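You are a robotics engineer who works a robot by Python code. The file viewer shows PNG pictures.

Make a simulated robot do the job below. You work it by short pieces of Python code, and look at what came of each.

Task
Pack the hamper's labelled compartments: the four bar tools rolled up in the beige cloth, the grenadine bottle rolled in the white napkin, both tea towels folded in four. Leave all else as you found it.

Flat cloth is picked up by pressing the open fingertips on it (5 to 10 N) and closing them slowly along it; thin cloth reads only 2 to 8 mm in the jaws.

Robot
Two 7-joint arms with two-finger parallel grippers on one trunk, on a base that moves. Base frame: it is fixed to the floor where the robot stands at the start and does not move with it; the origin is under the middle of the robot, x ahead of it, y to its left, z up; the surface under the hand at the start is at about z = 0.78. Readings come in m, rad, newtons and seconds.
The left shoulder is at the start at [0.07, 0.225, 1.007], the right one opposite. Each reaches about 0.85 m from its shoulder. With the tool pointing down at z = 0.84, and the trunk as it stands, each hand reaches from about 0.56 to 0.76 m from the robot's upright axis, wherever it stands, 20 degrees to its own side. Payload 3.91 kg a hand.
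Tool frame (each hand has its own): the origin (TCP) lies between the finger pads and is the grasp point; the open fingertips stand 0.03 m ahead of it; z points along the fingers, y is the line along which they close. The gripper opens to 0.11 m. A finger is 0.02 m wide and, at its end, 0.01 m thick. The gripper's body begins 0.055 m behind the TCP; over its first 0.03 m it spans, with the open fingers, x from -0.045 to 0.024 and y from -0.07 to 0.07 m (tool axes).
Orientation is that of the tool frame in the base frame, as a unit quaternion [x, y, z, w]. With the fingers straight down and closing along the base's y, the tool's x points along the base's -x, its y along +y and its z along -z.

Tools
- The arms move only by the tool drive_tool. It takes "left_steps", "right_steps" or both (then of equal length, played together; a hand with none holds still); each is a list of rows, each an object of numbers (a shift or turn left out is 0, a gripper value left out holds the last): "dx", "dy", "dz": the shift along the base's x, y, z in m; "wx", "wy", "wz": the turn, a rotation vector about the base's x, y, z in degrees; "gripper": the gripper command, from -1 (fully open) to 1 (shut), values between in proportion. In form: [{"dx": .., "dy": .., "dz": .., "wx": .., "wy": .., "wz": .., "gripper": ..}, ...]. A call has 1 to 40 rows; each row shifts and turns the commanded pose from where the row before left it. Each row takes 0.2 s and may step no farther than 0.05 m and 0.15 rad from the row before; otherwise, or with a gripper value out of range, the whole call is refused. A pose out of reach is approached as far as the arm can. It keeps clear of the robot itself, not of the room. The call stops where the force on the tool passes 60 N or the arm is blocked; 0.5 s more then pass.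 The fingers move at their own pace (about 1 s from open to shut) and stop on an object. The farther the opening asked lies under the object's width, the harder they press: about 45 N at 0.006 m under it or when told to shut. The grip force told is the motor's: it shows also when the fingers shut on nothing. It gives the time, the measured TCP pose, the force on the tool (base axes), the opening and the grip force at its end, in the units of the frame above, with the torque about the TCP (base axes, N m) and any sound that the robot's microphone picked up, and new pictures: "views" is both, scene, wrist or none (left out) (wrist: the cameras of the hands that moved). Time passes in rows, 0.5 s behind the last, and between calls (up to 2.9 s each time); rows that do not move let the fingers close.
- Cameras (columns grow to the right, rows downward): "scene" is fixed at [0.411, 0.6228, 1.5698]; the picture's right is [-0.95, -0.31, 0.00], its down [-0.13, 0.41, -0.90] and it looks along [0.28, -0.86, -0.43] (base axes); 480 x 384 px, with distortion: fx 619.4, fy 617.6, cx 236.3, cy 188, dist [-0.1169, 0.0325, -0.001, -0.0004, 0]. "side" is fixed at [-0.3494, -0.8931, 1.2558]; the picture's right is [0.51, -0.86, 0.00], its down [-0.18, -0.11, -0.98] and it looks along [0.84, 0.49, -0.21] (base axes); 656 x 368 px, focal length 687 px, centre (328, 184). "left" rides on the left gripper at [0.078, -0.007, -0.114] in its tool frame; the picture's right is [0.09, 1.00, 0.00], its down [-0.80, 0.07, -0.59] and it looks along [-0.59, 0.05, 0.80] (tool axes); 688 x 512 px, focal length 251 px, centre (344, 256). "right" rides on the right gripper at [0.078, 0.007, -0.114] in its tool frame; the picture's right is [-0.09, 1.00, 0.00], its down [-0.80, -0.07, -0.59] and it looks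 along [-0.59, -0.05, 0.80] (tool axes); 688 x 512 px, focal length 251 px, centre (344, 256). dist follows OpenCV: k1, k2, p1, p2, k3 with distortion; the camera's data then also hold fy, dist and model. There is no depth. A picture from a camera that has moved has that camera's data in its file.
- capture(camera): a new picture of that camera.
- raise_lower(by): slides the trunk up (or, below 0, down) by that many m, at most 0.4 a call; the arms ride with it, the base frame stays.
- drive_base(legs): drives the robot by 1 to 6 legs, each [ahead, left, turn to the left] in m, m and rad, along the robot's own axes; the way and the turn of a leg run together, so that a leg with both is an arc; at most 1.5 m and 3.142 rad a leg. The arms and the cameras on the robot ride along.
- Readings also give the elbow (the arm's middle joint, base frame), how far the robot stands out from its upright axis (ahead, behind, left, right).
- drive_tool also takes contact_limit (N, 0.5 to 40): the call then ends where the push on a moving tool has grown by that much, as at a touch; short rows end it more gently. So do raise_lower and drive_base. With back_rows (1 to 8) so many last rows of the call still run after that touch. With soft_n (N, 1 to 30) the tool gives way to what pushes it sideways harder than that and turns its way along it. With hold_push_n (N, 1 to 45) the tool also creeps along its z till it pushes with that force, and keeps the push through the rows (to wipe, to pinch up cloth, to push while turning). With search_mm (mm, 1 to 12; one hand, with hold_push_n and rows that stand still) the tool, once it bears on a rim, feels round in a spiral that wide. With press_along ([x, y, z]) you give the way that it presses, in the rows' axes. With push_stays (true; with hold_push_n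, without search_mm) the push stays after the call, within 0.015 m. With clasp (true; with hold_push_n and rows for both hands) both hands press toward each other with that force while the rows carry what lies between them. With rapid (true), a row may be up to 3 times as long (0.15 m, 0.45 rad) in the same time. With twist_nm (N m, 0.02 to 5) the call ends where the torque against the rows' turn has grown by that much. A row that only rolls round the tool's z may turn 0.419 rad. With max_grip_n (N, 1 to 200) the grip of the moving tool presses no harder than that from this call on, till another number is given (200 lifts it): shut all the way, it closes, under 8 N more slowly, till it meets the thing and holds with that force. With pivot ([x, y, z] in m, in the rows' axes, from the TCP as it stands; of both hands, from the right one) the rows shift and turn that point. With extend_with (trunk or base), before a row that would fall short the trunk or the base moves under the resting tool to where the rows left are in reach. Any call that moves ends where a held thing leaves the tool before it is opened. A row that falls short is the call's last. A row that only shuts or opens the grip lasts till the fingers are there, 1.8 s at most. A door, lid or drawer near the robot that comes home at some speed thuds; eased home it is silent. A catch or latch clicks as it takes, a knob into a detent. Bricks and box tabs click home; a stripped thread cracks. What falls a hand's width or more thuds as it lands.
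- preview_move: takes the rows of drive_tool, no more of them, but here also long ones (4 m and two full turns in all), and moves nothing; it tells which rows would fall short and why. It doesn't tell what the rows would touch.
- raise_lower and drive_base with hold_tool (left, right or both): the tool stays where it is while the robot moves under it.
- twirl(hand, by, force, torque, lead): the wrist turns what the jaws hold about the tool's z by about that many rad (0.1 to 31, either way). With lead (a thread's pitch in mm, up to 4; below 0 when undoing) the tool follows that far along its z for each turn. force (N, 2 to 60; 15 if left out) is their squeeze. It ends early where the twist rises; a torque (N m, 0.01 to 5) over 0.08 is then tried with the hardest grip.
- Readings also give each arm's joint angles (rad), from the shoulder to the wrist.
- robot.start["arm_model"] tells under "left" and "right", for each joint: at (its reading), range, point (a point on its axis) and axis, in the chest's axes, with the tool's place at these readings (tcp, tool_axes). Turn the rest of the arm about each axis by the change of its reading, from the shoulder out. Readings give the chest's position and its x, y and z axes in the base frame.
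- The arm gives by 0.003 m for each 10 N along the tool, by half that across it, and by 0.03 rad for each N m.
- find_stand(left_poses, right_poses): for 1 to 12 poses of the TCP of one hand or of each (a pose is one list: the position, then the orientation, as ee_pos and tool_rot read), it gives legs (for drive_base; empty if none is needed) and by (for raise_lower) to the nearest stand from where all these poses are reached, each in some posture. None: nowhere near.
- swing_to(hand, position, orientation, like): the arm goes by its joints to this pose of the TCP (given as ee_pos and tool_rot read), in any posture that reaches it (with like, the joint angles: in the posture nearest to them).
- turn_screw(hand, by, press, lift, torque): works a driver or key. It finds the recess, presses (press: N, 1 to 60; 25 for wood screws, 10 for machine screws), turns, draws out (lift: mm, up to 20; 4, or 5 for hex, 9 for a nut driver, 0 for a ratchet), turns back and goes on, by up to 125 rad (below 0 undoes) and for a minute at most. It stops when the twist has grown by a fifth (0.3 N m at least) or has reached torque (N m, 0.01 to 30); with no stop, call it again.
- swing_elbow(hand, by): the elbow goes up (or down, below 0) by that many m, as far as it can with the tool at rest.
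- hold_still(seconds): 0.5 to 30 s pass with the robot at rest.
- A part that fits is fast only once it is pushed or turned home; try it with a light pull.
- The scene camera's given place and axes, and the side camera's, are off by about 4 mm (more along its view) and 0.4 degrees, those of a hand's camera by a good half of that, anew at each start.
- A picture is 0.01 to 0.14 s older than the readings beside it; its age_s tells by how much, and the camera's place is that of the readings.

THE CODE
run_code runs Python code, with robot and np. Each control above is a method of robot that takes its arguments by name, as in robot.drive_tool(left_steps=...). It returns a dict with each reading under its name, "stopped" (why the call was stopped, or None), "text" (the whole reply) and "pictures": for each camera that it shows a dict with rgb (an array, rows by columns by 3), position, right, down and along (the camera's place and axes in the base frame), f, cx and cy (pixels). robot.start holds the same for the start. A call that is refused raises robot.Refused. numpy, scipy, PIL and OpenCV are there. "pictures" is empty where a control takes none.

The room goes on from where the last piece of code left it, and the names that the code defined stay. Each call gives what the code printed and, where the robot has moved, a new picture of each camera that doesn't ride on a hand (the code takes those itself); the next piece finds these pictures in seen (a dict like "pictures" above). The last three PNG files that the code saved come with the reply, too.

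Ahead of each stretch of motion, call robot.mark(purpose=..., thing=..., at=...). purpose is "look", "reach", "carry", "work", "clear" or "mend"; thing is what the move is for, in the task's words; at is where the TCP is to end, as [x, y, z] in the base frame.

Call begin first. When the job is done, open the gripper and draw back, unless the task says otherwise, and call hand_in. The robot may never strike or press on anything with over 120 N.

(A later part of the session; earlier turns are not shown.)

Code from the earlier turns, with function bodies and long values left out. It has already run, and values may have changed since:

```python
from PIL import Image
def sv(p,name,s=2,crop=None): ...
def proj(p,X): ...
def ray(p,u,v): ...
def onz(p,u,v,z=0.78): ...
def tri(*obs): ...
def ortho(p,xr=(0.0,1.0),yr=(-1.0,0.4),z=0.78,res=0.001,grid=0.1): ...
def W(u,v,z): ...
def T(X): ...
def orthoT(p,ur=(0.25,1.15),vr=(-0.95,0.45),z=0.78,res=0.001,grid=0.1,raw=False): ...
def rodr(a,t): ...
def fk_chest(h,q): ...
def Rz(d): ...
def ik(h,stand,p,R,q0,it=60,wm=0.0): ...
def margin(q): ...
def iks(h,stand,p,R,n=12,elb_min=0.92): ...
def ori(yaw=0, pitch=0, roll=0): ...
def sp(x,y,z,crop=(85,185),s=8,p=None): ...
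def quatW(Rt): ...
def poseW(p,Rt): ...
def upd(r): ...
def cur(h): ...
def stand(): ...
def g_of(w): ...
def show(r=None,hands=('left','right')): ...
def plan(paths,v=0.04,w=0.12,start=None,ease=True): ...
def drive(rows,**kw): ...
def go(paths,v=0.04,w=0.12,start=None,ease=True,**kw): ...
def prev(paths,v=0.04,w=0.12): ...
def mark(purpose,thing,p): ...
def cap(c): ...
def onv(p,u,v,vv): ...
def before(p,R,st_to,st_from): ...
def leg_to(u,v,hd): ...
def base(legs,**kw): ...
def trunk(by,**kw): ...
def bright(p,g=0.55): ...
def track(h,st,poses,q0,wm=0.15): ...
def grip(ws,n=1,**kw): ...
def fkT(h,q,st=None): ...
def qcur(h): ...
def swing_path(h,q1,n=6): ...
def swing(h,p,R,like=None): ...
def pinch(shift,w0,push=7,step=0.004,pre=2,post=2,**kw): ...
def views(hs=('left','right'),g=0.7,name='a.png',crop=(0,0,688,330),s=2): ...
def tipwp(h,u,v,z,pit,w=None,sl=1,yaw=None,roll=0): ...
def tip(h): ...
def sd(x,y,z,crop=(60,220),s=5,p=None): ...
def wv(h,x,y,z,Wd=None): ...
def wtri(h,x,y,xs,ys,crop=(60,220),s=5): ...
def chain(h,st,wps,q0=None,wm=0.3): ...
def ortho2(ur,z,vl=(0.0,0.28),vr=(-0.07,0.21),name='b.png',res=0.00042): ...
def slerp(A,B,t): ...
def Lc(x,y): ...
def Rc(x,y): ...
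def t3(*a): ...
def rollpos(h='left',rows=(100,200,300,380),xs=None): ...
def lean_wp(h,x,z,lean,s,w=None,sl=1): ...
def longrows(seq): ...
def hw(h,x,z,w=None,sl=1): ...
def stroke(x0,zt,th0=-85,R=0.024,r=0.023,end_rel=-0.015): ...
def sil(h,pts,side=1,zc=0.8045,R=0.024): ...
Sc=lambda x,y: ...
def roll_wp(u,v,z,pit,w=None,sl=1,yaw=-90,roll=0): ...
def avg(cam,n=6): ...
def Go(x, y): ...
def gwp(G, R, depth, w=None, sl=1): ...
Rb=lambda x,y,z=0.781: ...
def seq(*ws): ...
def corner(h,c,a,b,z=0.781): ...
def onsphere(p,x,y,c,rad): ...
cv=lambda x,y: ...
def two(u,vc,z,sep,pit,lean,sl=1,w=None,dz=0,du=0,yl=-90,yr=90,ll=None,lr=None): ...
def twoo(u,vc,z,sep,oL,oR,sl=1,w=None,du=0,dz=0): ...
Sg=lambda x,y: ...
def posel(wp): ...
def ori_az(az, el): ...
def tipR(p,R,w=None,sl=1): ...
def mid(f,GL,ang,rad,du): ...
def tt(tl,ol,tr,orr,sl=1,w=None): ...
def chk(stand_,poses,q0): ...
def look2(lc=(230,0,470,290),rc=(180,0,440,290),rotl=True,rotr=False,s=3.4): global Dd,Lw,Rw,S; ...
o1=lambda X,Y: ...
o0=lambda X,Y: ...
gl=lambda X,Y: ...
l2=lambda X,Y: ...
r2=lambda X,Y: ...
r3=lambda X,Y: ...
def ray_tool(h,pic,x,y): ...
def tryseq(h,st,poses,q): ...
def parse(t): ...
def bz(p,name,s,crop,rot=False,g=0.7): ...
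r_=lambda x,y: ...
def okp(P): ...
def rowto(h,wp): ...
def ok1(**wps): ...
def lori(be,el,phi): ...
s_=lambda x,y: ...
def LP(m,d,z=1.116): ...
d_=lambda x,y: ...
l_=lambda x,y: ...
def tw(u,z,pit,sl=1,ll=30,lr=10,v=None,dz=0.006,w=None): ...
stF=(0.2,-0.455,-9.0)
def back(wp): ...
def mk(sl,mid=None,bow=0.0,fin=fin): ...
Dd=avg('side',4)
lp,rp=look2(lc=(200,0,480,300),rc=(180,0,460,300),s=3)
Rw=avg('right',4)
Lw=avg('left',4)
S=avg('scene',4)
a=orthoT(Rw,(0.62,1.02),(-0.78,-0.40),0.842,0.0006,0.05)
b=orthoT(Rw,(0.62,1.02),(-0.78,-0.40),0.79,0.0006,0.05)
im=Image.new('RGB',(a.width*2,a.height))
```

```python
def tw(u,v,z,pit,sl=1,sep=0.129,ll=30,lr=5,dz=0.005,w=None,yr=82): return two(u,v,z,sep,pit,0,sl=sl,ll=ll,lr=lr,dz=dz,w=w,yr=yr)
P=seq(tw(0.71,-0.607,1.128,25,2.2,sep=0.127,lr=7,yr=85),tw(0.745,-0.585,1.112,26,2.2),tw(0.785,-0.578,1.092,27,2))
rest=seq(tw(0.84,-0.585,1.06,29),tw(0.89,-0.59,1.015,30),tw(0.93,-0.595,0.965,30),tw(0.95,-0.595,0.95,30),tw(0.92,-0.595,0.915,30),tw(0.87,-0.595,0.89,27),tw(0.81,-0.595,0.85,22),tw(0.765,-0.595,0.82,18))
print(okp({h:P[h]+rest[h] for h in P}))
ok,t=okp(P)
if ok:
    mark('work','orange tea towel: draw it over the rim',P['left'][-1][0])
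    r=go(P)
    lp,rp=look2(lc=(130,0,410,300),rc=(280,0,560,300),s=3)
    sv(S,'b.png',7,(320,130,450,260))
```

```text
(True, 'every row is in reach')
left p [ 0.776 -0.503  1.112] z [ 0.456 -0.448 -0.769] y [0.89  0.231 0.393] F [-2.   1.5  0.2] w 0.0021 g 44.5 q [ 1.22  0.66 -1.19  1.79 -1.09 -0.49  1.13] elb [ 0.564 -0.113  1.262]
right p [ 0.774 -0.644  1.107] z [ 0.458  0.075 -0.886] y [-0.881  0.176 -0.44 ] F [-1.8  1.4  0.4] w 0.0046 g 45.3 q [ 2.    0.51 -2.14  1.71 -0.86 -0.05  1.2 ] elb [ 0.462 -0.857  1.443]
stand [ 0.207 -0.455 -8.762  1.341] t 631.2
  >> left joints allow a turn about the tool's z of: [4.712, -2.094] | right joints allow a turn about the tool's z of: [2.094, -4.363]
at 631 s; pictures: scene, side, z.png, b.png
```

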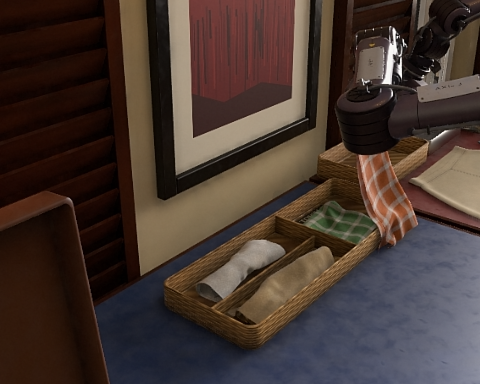

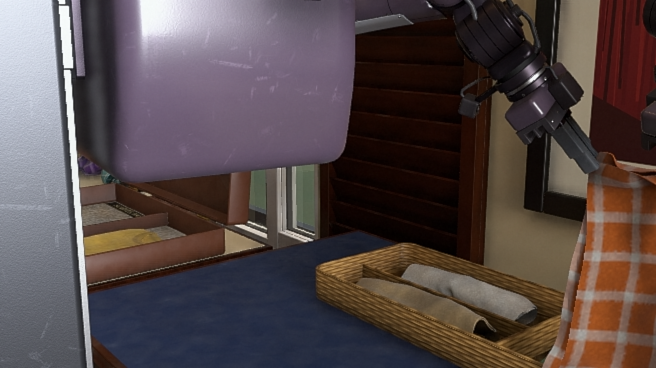

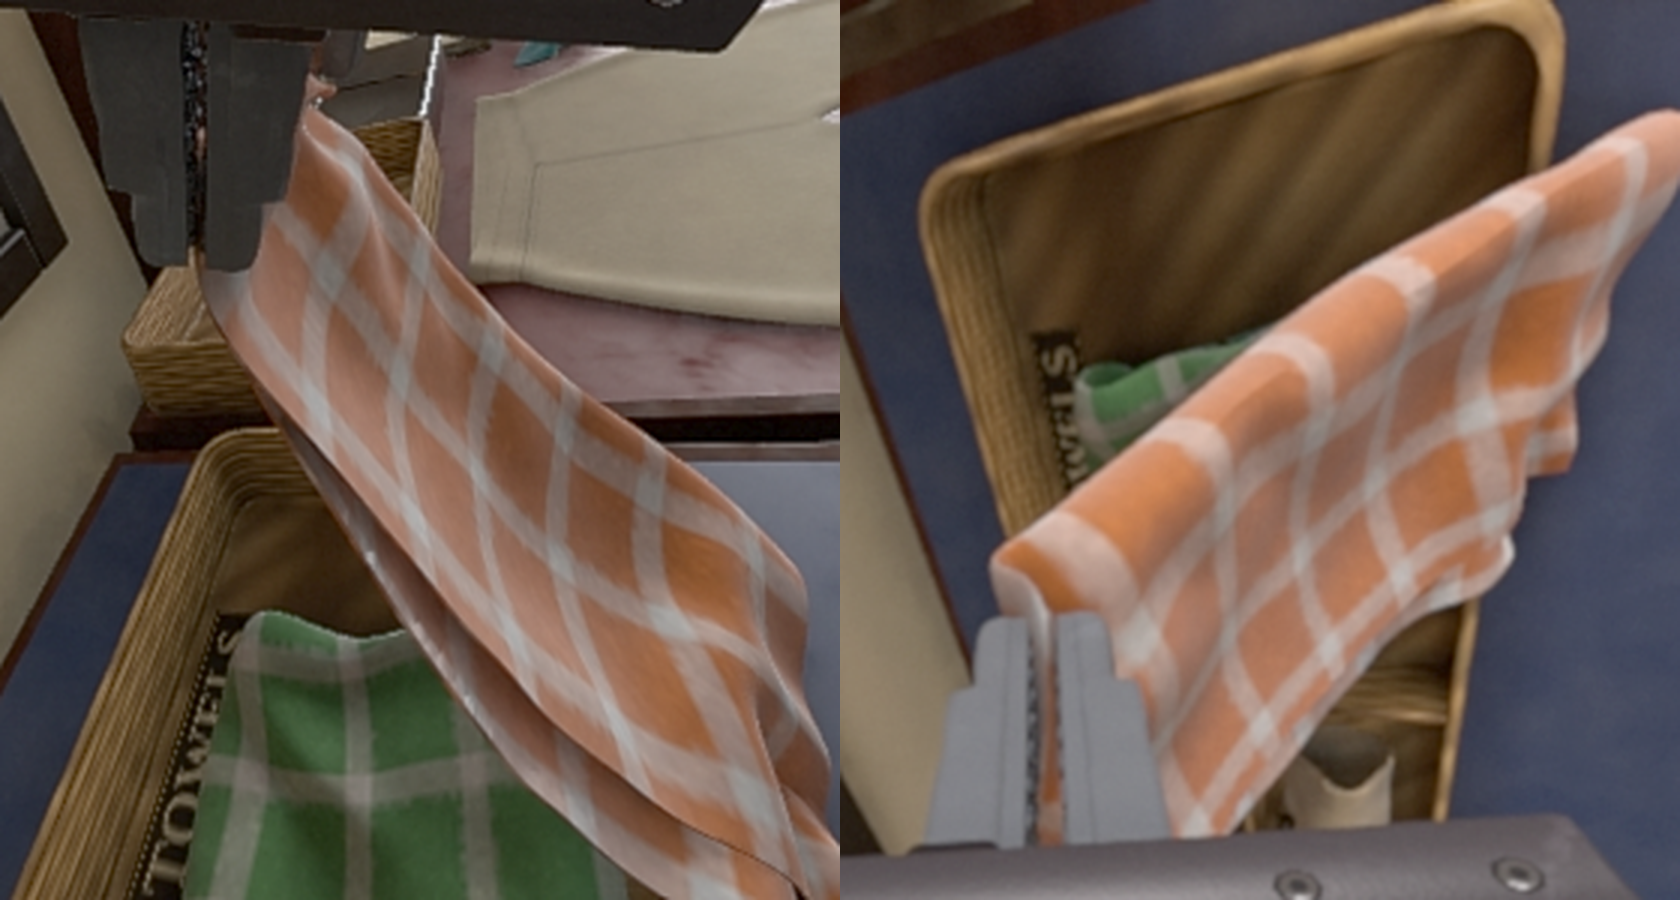

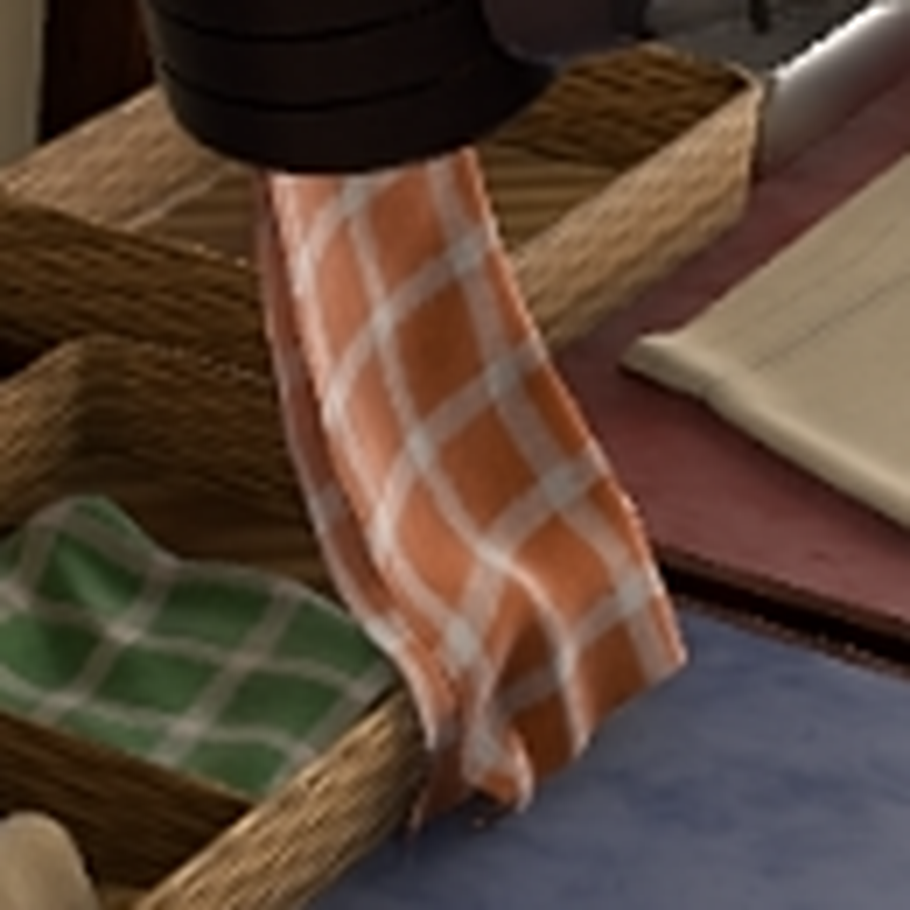

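```python
Rw=avg('right',5); Lw=avg('left',5); S=avg('scene',5)
bz(Rw,'a.png',5,(380,20,600,260),False,1.1); bz(Lw,'b.png',4,(60,0,380,280),True,0.9); sv(S,'c.png',10,(345,145,425,255))
```

```text
at 631 s; pictures: a.png, b.png, c.png
```

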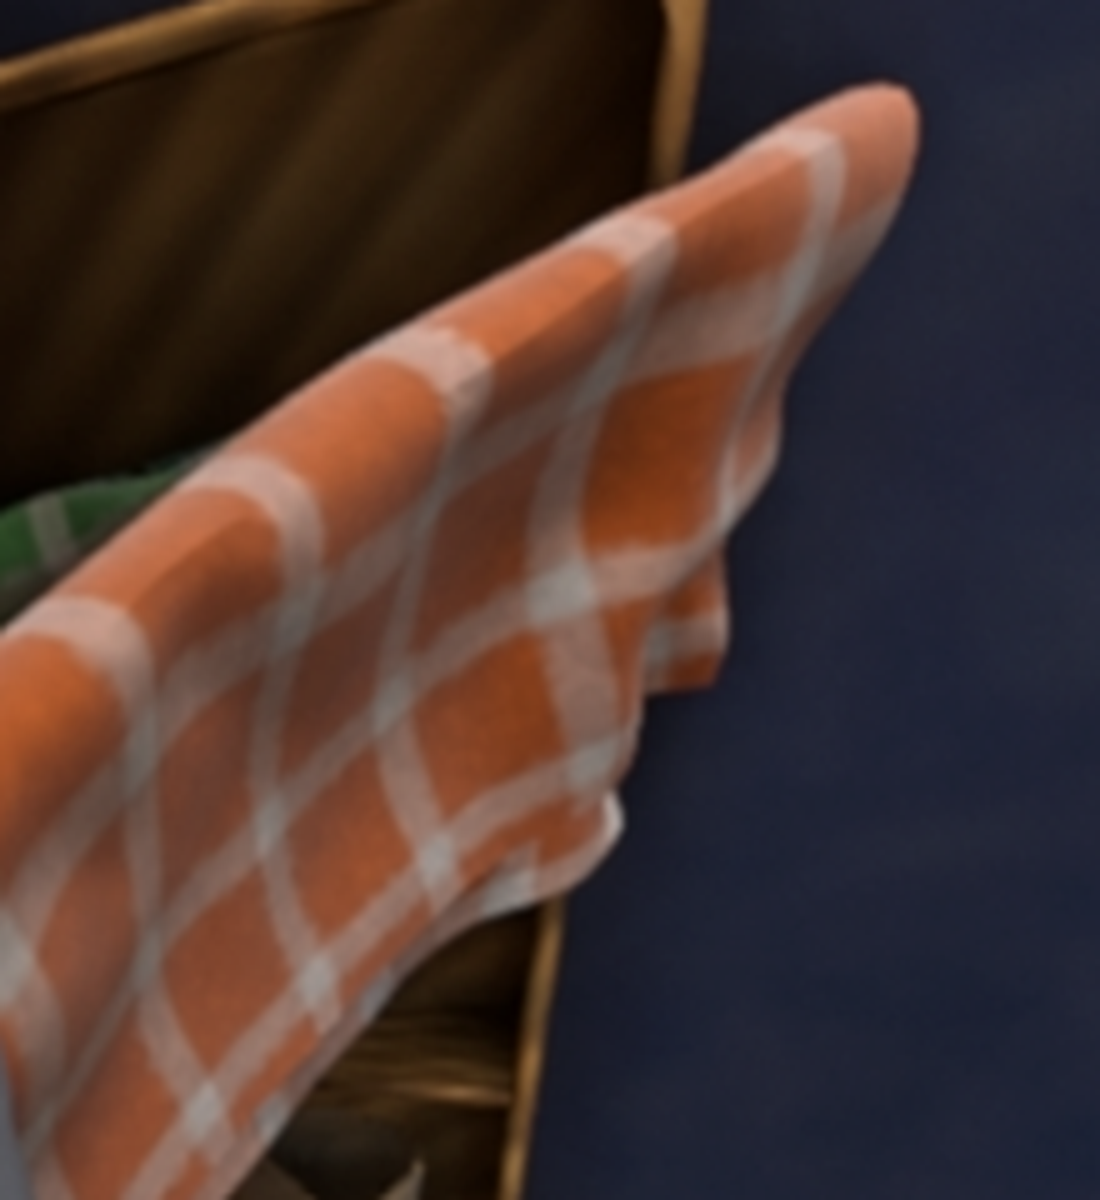

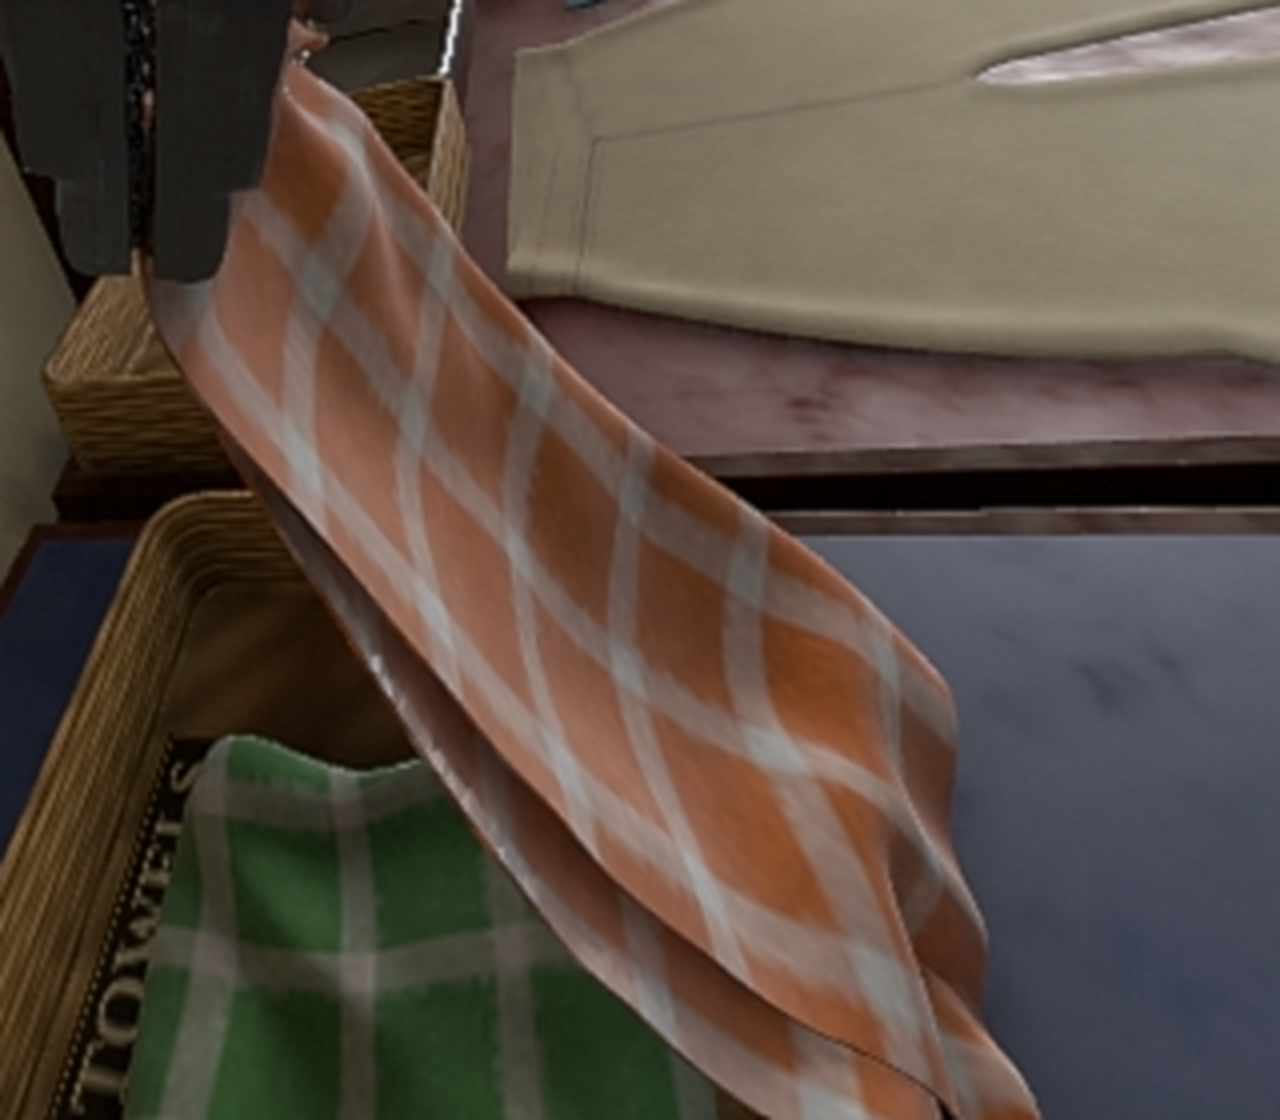

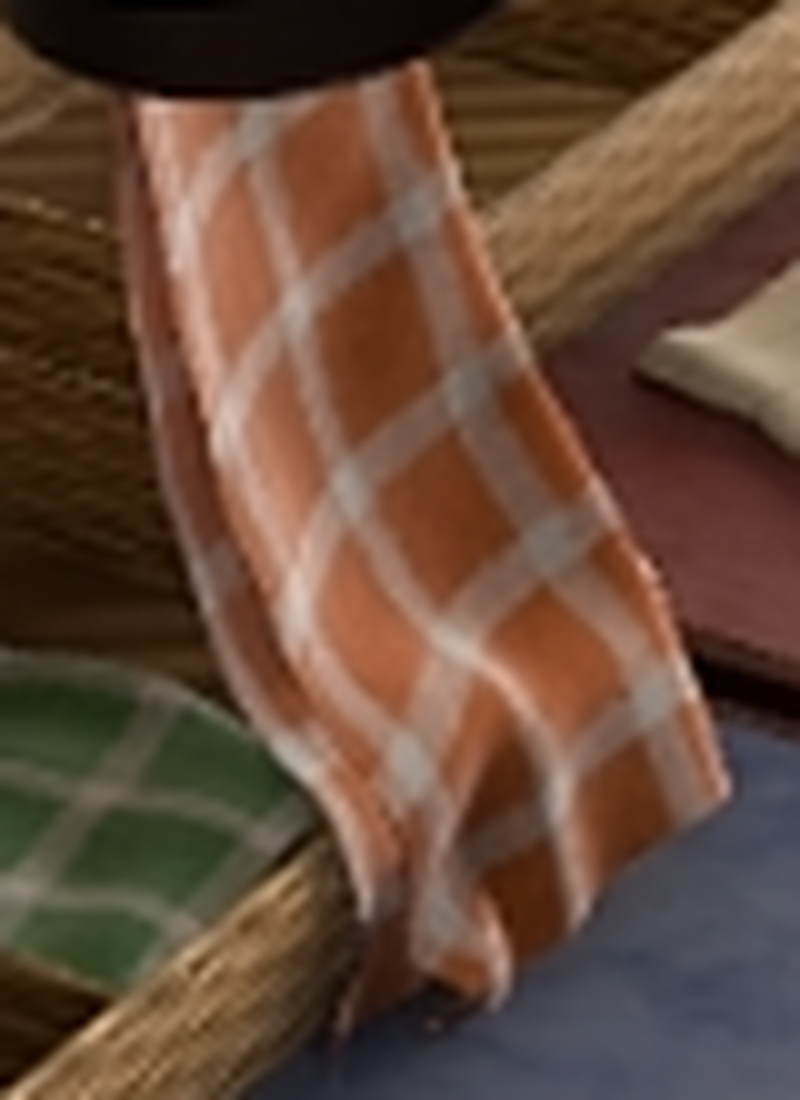

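```python
r_=lambda x,y:(Rw,380+x/5,20+y/5); l_=lambda x,y:(Lw,380-x/4,280-y/4); s_=lambda x,y:(S,345+x/10,145+y/10)
pts={'row6 s1':(r_(610,360),l_(745,580),s_(550,545)),'row6 s2':(r_(562,595),l_(775,750),s_(455,640)),'row6 s3':(r_(592,765),l_(880,980),s_(408,770)),
'row5 s1':(r_(432,490),l_(630,505),s_(468,395)),'row5 s2':(r_(392,705),l_(625,665),s_(350,490)),'row5 s3':(r_(437,862),l_(705,890),s_(293,620)),
'row7 s1':(r_(790,295),l_(885,660),s_(652,705)),'row6 ridge':(r_(650,255),l_(755,522),s_(605,510)),'row5 ridge':(r_(470,385),l_(640,435),s_(520,355)),'row7 ridge':(r_(822,180),l_(870,610),s_(688,690))}
for k,v in pts.items(): print(k,t3(*v))
for z in (0.86,0.845): print(z,T(onz(*r_(600,222),z)),T(onz(*r_(780,132),z)),T(onz(*r_(890,85),z-0.03)))
print(T(Rw['position']))
```

```text
row6 s1 (array([ 0.715, -0.647,  0.87 ]), array([0.004, 0.003, 0.006]))
row6 s2 (array([ 0.718, -0.599,  0.861]), array([0.003, 0.003, 0.006]))
row6 s3 (array([ 0.707, -0.552,  0.848]), array([0.003, 0.004, 0.006]))
row5 s1 (array([ 0.74 , -0.64 ,  0.908]), array([0.003, 0.002, 0.005]))
row5 s2 (array([ 0.748, -0.593,  0.897]), array([0.003, 0.004, 0.006]))
row5 s3 (array([ 0.739, -0.546,  0.883]), array([0.003, 0.004, 0.006]))
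row7 s1 (array([ 0.682, -0.646,  0.836]), array([0.002, 0.004, 0.005]))
row6 ridge (array([ 0.709, -0.664,  0.875]), array([0.003, 0.003, 0.006]))
row5 ridge (array([ 0.734, -0.658,  0.915]), array([0.003, 0.004, 0.006]))
row7 ridge (array([ 0.681, -0.664,  0.834]), array([0.002, 0.004, 0.005]))
0.86 [ 0.715 -0.67   0.86 ] [ 0.689 -0.678  0.86 ] [ 0.671 -0.676  0.83 ]
0.845 [ 0.716 -0.668  0.845] [ 0.688 -0.675  0.845] [ 0.67  -0.674  0.815]
[ 0.707 -0.727  1.193]
at 631 s; pictures: none, as the robot has not moved
```

```python
P=seq(tw(0.81,-0.56,1.078,28,2),tw(0.845,-0.548,1.06,29,2))
ok,t=okp(P)
if ok:
    mark('work','orange tea towel: draw it over the rim',P['left'][-1][0])
    r=go(P)
    Rw=avg('right',4); Lw=avg('left',4); S=avg('scene',4)
    bz(Rw,'a.png',4,(330,20,630,280),False,1.0); bz(Lw,'b.png',3,(20,0,380,280),True,0.9); sv(S,'c.png',8,(315,145,425,255))
```

```text
left p [ 0.835 -0.476  1.08 ] z [ 0.484 -0.439 -0.757] y [0.875 0.239 0.42 ] F [-2.3  0.5 -0.6] w 0.0021 g 44.8 q [ 1.18  0.67 -1.21  1.6  -0.93 -0.43  0.9 ] elb [ 0.559 -0.108  1.253]
right p [ 0.835 -0.614  1.074] z [ 0.483  0.078 -0.872] y [-0.867  0.178 -0.465] F [-2.7  1.3  0.1] w 0.0046 g 45.1 q [ 1.87  0.32 -2.15  1.42 -0.77 -0.03  1.16] elb [ 0.5   -0.808  1.416]
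stand [ 0.208 -0.455 -8.762  1.34 ] t 633.4
  >> left joints allow a turn about the tool's z of: [4.538, -3.142] | right joints allow a turn about the tool's z of: [4.712, -4.363]
at 633 s; pictures: scene, side, a.png, b.png, c.png
```

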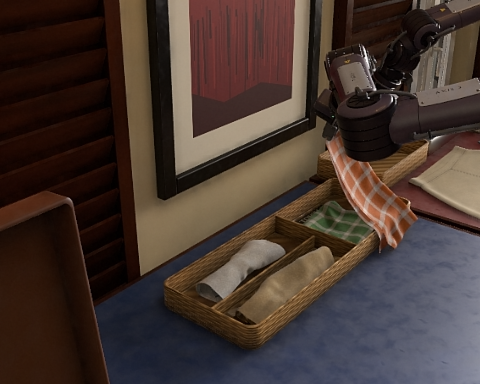

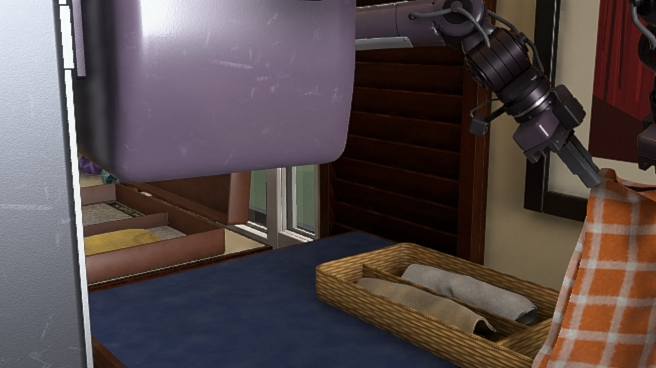

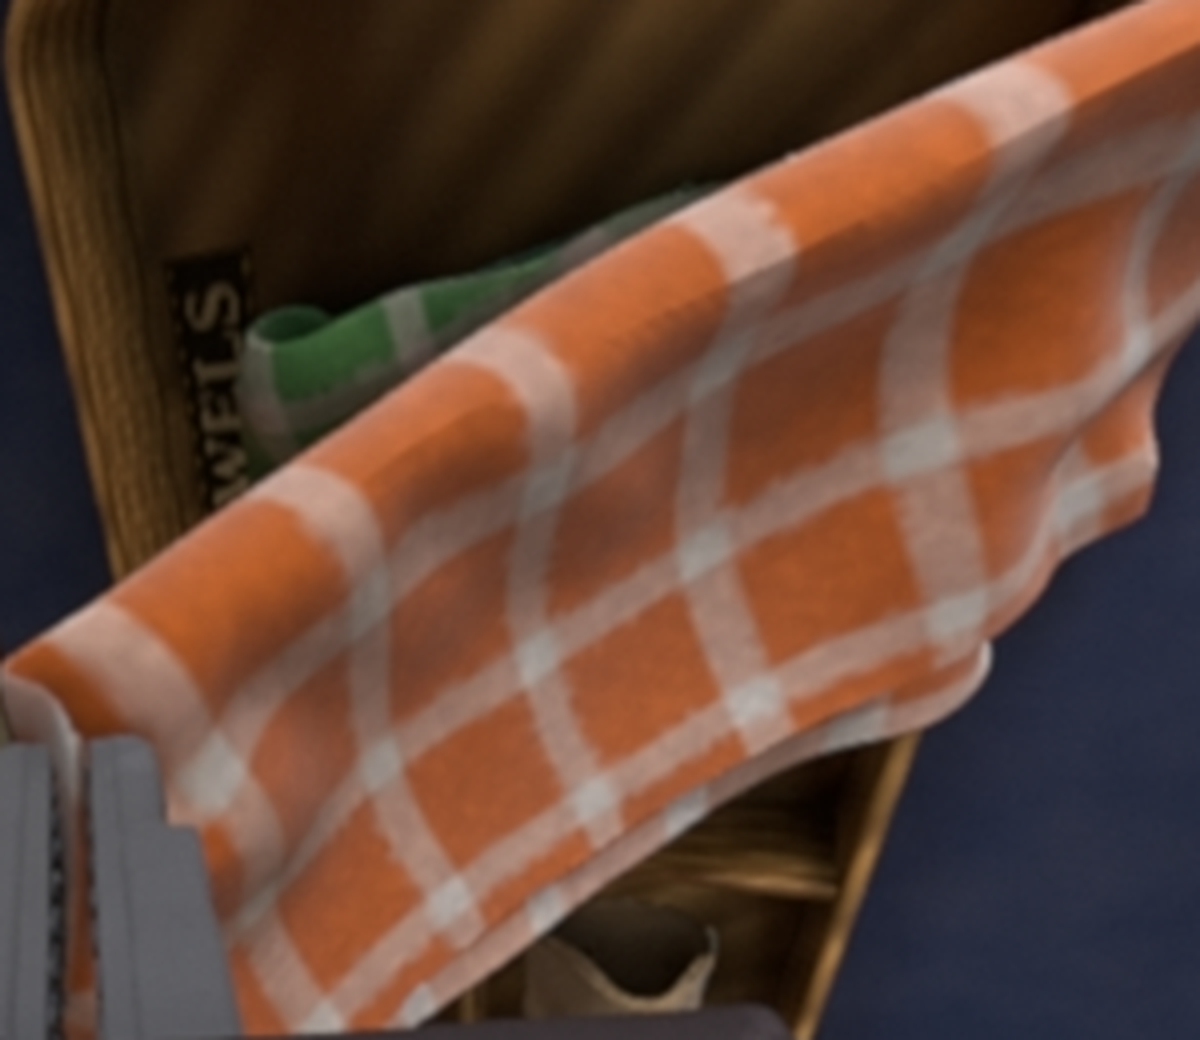

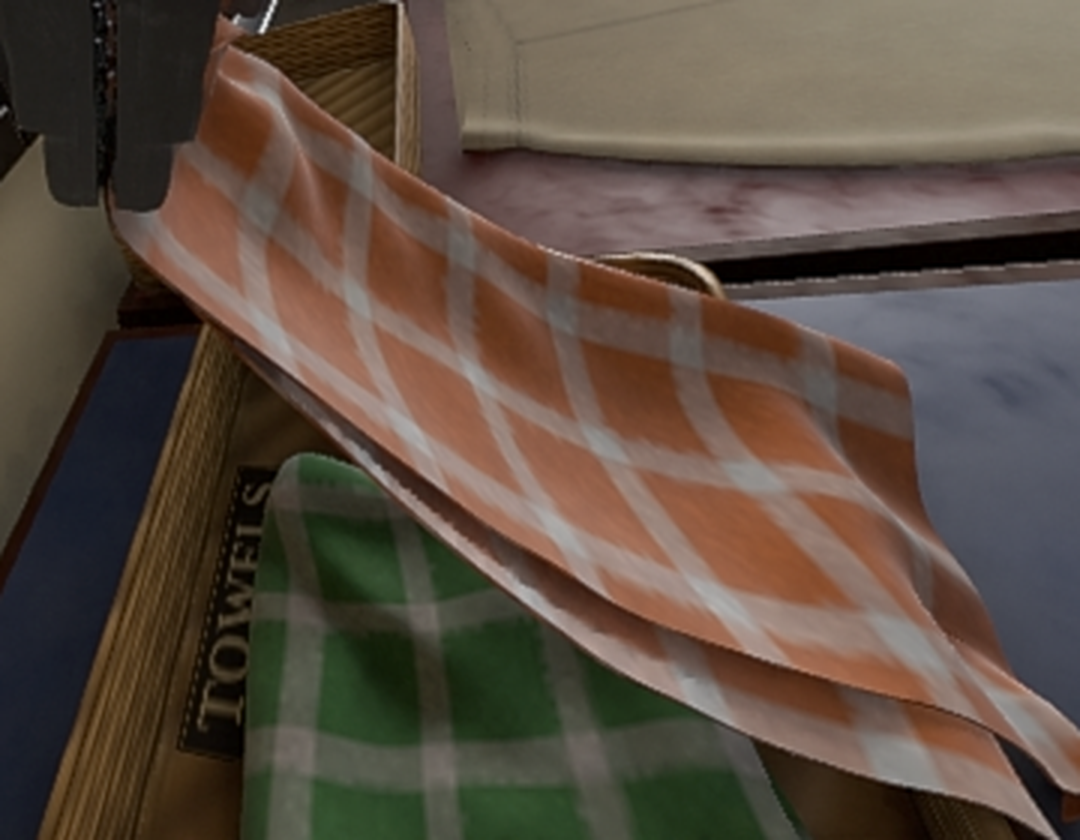

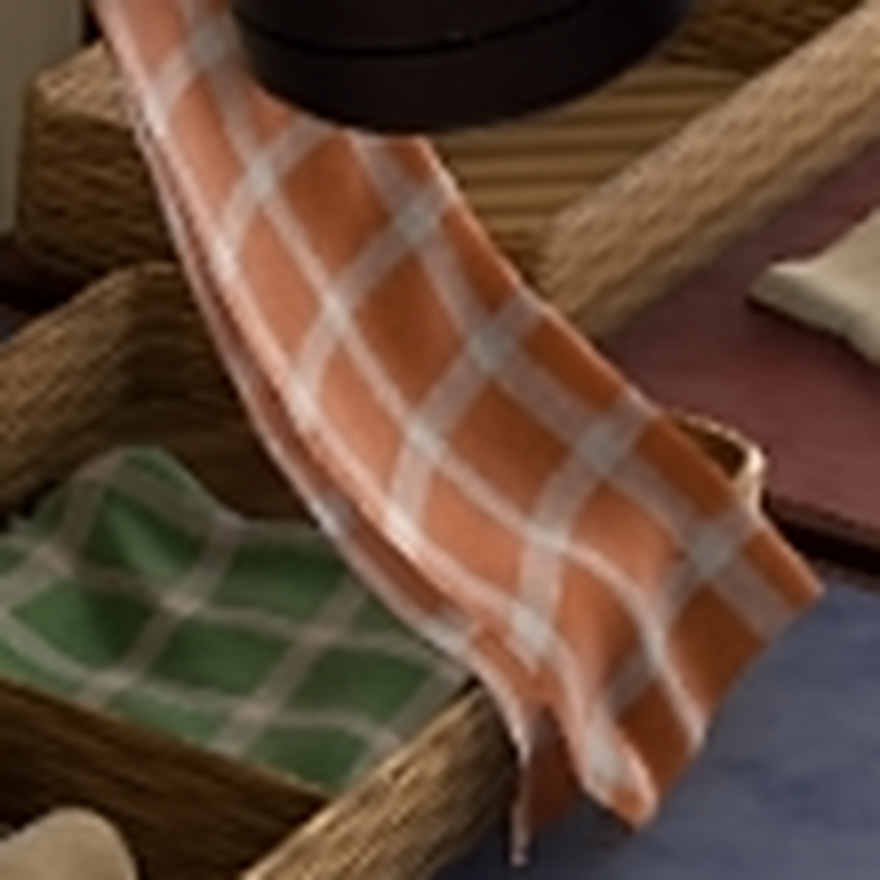

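```python
P=seq(tw(0.89,-0.563,1.022,30,1.8,yr=86),tw(0.925,-0.578,0.987,30,2,yr=88),tw(0.945,-0.585,0.968,30,2.5,yr=90))
ok,t=okp(P); print(t[:200])
if ok:
    mark('work','orange tea towel: lay its lower half in TOWELS',P['left'][-1][0])
    r=go(P)
    Rw=avg('right',4); Lw=avg('left',4); S=avg('scene',4)
    bz(Rw,'a.png',3,(300,0,688,300),False,0.9); bz(Lw,'b.png',3,(0,0,388,280),True,0.9); sv(S,'c.png',8,(290,150,425,260))
```

```text
every row is in reach
left p [ 0.935 -0.512  0.989] z [ 0.498 -0.432 -0.752] y [0.867 0.245 0.433] F [-2.4  0.7  0.1] w 0.0021 g 45.4 q [ 1.17  0.32 -1.31  0.91 -0.67 -0.25  0.57] elb [ 0.583 -0.209  1.233]
right p [ 0.934 -0.652  0.982] z [ 0.5    0.079 -0.862] y [-0.866  0.052 -0.497] F [-3.6  1.4 -0.4] w 0.0046 g 44.8 q [ 1.52  0.06 -2.19  0.64 -0.62  0.19  0.74] elb [ 0.531 -0.735  1.313]
stand [ 0.208 -0.455 -8.762  1.341] t 636.7
  >> left joints allow a turn about the tool's z of: [4.538, -4.014] | right joints allow a turn about the tool's z of: [4.887, -4.014]
at 637 s; pictures: scene, side, a.png, b.png, c.png
```

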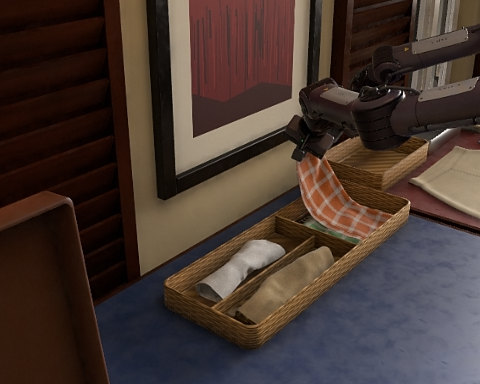

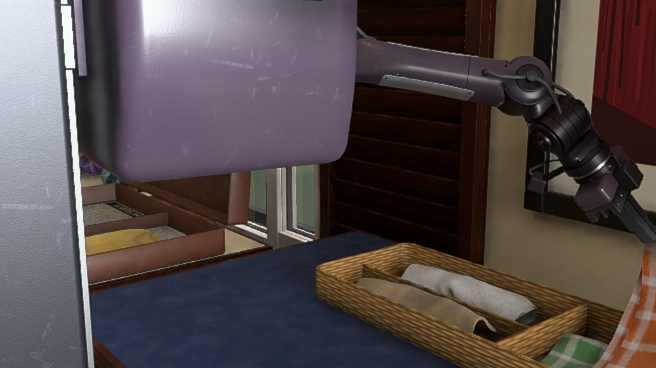

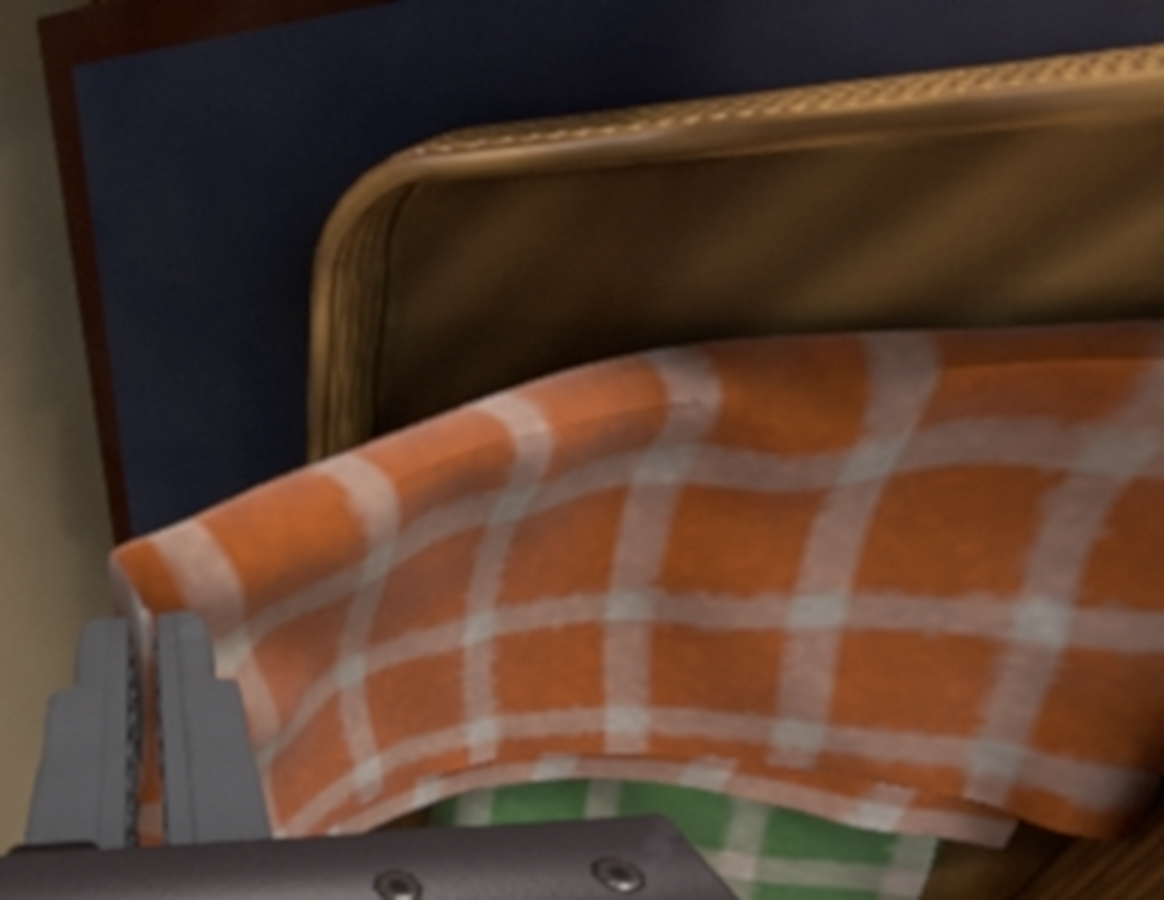

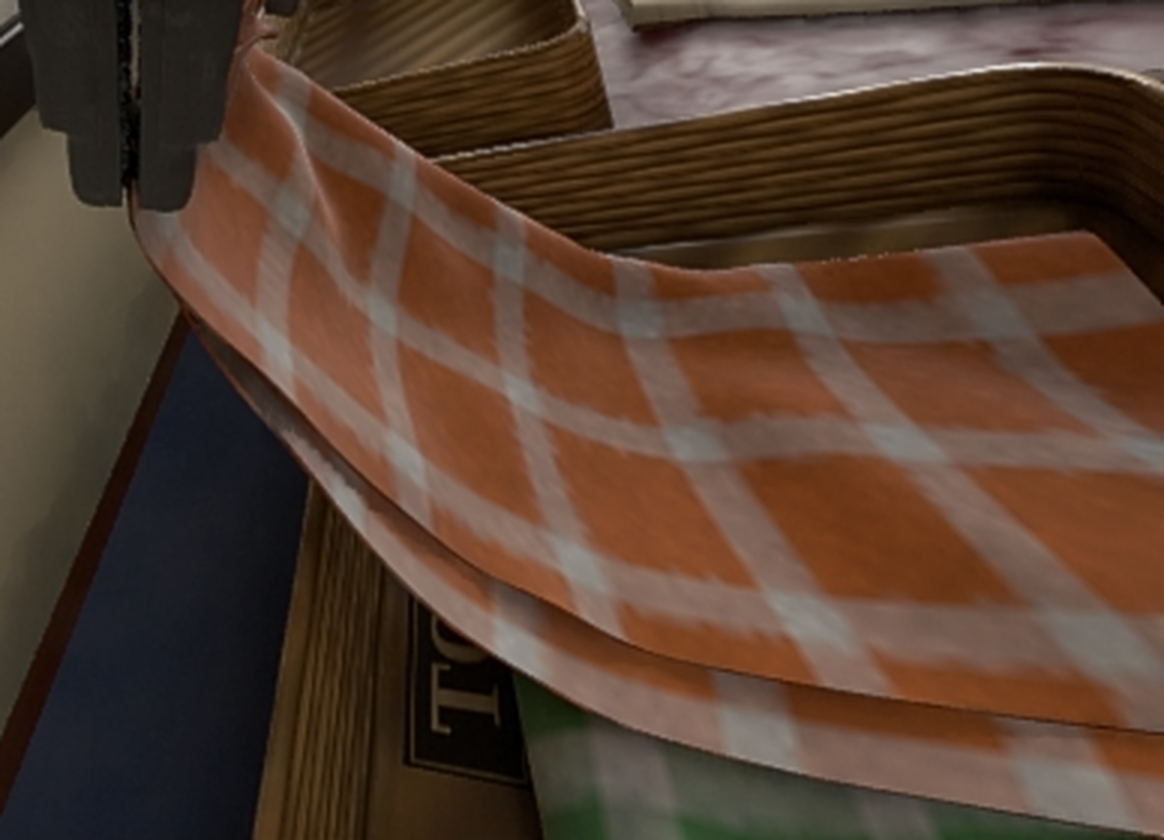

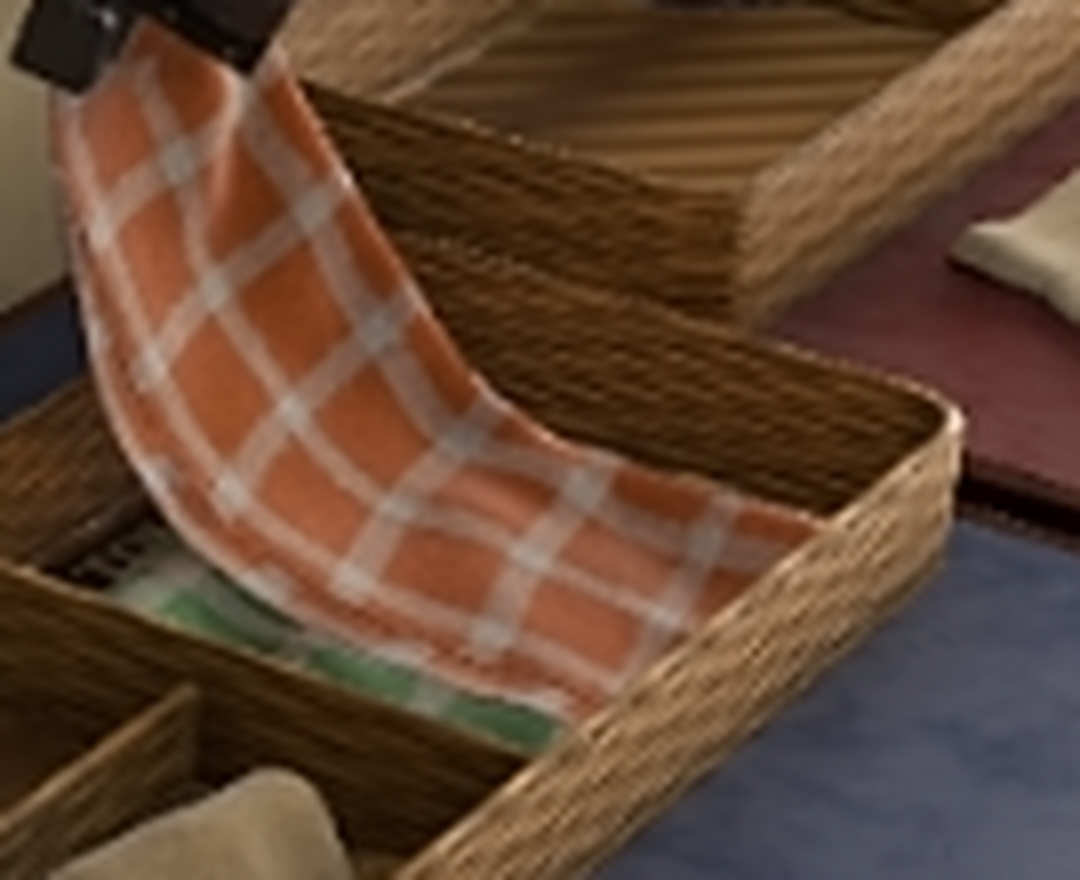

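```python
Rw=avg('right',5); Lw=avg('left',5); S=avg('scene',5)
r_=lambda x,y:(Rw,300+x/3,y/3); l_=lambda x,y:(Lw,388-x/3,280-y/3); s_=lambda x,y:(S,290+x/8,150+y/8)
pts={'row5 s1':(r_(668,462),l_(638,318),s_(465,440)),'row5 s2':(r_(632,607),l_(690,442),s_(395,510)),'row5 s3':(r_(626,722),l_(810,620),s_(350,580)),
'row6 s1':(r_(865,468),l_(812,320),s_(585,488)),'row6 s2':(r_(820,608),l_(900,442),s_(530,555)),'row6 s3':(r_(800,735),l_(1085,640),s_(492,635)),
'row7 s1':(r_(1110,450),l_(995,315),s_(712,545)),'row7 s2':(r_(1040,620),l_(1150,455),s_(668,625)),
'row4 s2':(r_(480,628),l_(515,395),s_(292,412)),'row3 s2':(r_(352,668),l_(382,312),s_(212,290))}
for k,v in pts.items(): print(k,t3(*v[:2]),t3(*v))
print('A corner',T(onz(*r_(1005,848),0.795)),'B corner',T(onz(*r_(1115,838),0.80)),'fold corner',T(onz(*l_(1090,232),0.812)))
a=orthoT(Rw,(0.68,0.98),(-0.74,-0.43),0.803,0.0005,0.05); b=orthoT(Lw,(0.68,0.98),(-0.74,-0.43),0.803,0.0005,0.05)
im=Image.new('RGB',(a.width*2,a.height)); im.paste(a,(0,0)); im.paste(b,(a.width,0)); im=Image.fromarray((255*(np.asarray(im)/255.)**0.75).astype(np.uint8)); im.save('a.png')
```

```text
row5 s1 (array([ 0.857, -0.643,  0.812]), array([0., 0.])) (array([ 0.859, -0.641,  0.811]), array([0.003, 0.003, 0.005]))
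row5 s2 (array([ 0.854, -0.595,  0.807]), array([0.001, 0.001])) (array([ 0.857, -0.592,  0.806]), array([0.004, 0.003, 0.007]))
row5 s3 (array([ 0.844, -0.547,  0.803]), array([0., 0.])) (array([ 0.847, -0.545,  0.803]), array([0.003, 0.004, 0.006]))
row6 s1 (array([ 0.811, -0.641,  0.807]), array([0.002, 0.002])) (array([ 0.814, -0.64 ,  0.808]), array([0.002, 0.004, 0.004]))
row6 s2 (array([ 0.806, -0.599,  0.802]), array([0., 0.])) (array([ 0.809, -0.597,  0.802]), array([0.003, 0.003, 0.006]))
row6 s3 (array([ 0.795, -0.55 ,  0.798]), array([0.001, 0.001])) (array([ 0.797, -0.548,  0.798]), array([0.003, 0.002, 0.005]))
row7 s1 (array([ 0.767, -0.645,  0.8  ]), array([0.002, 0.002])) (array([ 0.769, -0.644,  0.8  ]), array([0.002, 0.004, 0.003]))
row7 s2 (array([ 0.759, -0.599,  0.796]), array([0., 0.])) (array([ 0.76 , -0.597,  0.794]), array([0.002, 0.003, 0.004]))
row4 s2 (array([ 0.897, -0.593,  0.83 ]), array([0.001, 0.001])) (array([ 0.899, -0.591,  0.829]), array([0.004, 0.003, 0.005]))
row3 s2 (array([ 0.928, -0.594,  0.866]), array([0.001, 0.001])) (array([ 0.931, -0.591,  0.865]), array([0.004, 0.004, 0.007]))
A corner [ 0.73  -0.518  0.795] B corner [ 0.714 -0.534  0.8  ] fold corner [ 0.734 -0.664  0.812]
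at 637 s; pictures: a.png
```

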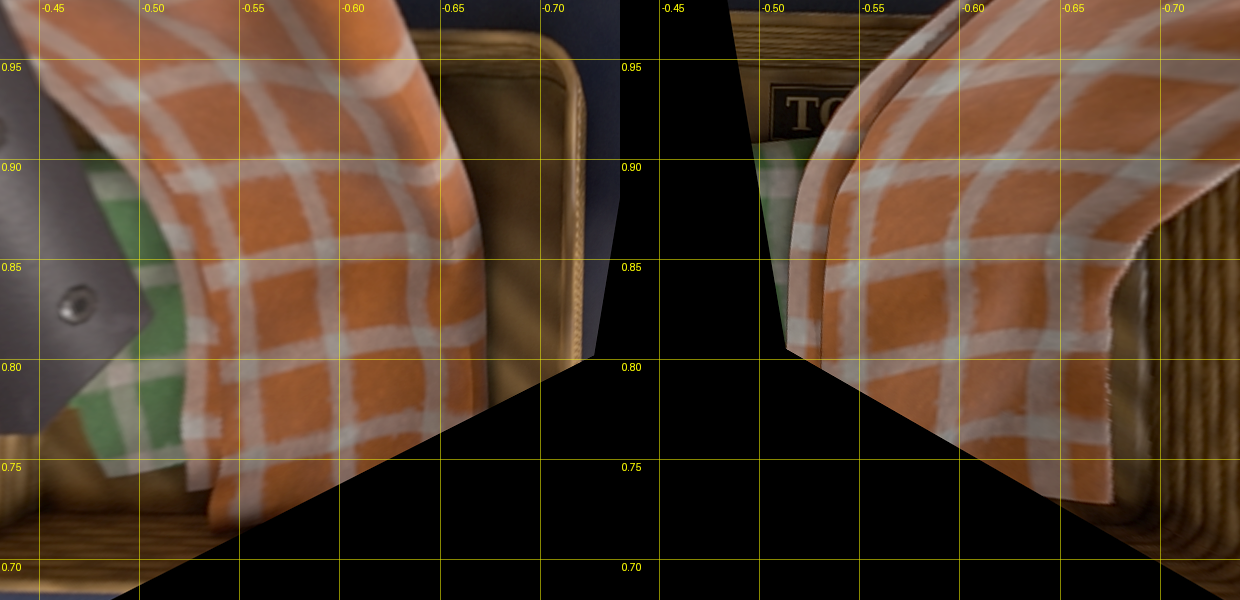

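```python
def tf(ul,ur,z,pit,sl=1.6,ll=28,lr=6,vl=-0.524,vr=-0.649,zl=None,w=None):
    return tt((ul,vl,z if zl is None else zl),(-90,pit,-ll),(ur,vr,z),(90,pit,lr),sl,w)
print(tip('left'),tip('right'))
P=seq(tf(0.935,0.937,0.935,30,zl=0.943,vl=-0.525),tf(0.897,0.903,0.915,29,zl=0.921),tf(0.848,0.858,0.888,26,zl=0.892),tf(0.80,0.815,0.857,22,zl=0.858,ll=27),tf(0.772,0.79,0.835,19,sl=2.5,zl=0.833,ll=26))
ok,t=okp(P); print(t[:200])
if ok:
    mark('work','orange tea towel: second fold',P['left'][-1][0])
    r=go(P)
    lp,rp=look2(lc=(200,0,520,300),rc=(140,0,440,300),s=2.8)
    sv(S,'b.png',8,(290,160,425,260))
```

```text
[ 0.95  -0.525  0.967] [ 0.949 -0.65   0.956]
every row is in reach
left p [ 0.762 -0.511  0.858] z [ 0.33  -0.415 -0.848] y [0.944 0.148 0.295] F [-1.7 -0.7 -0.3] w 0.0021 g 45.1 q [ 0.91  0.48 -1.44  1.32 -0.59 -0.41  0.66] elb [ 0.539 -0.157  1.173]
right p [ 0.78  -0.651  0.864] z [ 0.328  0.093 -0.94 ] y [-0.945  0.033 -0.326] F [-3.3  0.9 -0.2] w 0.0046 g 45.2 q [ 1.4   0.34 -2.13  1.18 -0.63 -0.09  0.77] elb [ 0.502 -0.814  1.282]
stand [ 0.207 -0.455 -8.762  1.34 ] t 640.2
  >> left joints allow a turn about the tool's z of: [4.538, -3.84] | right joints allow a turn about the tool's z of: [4.538, -4.014]
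at 640 s; pictures: scene, side, z.png, b.png
```

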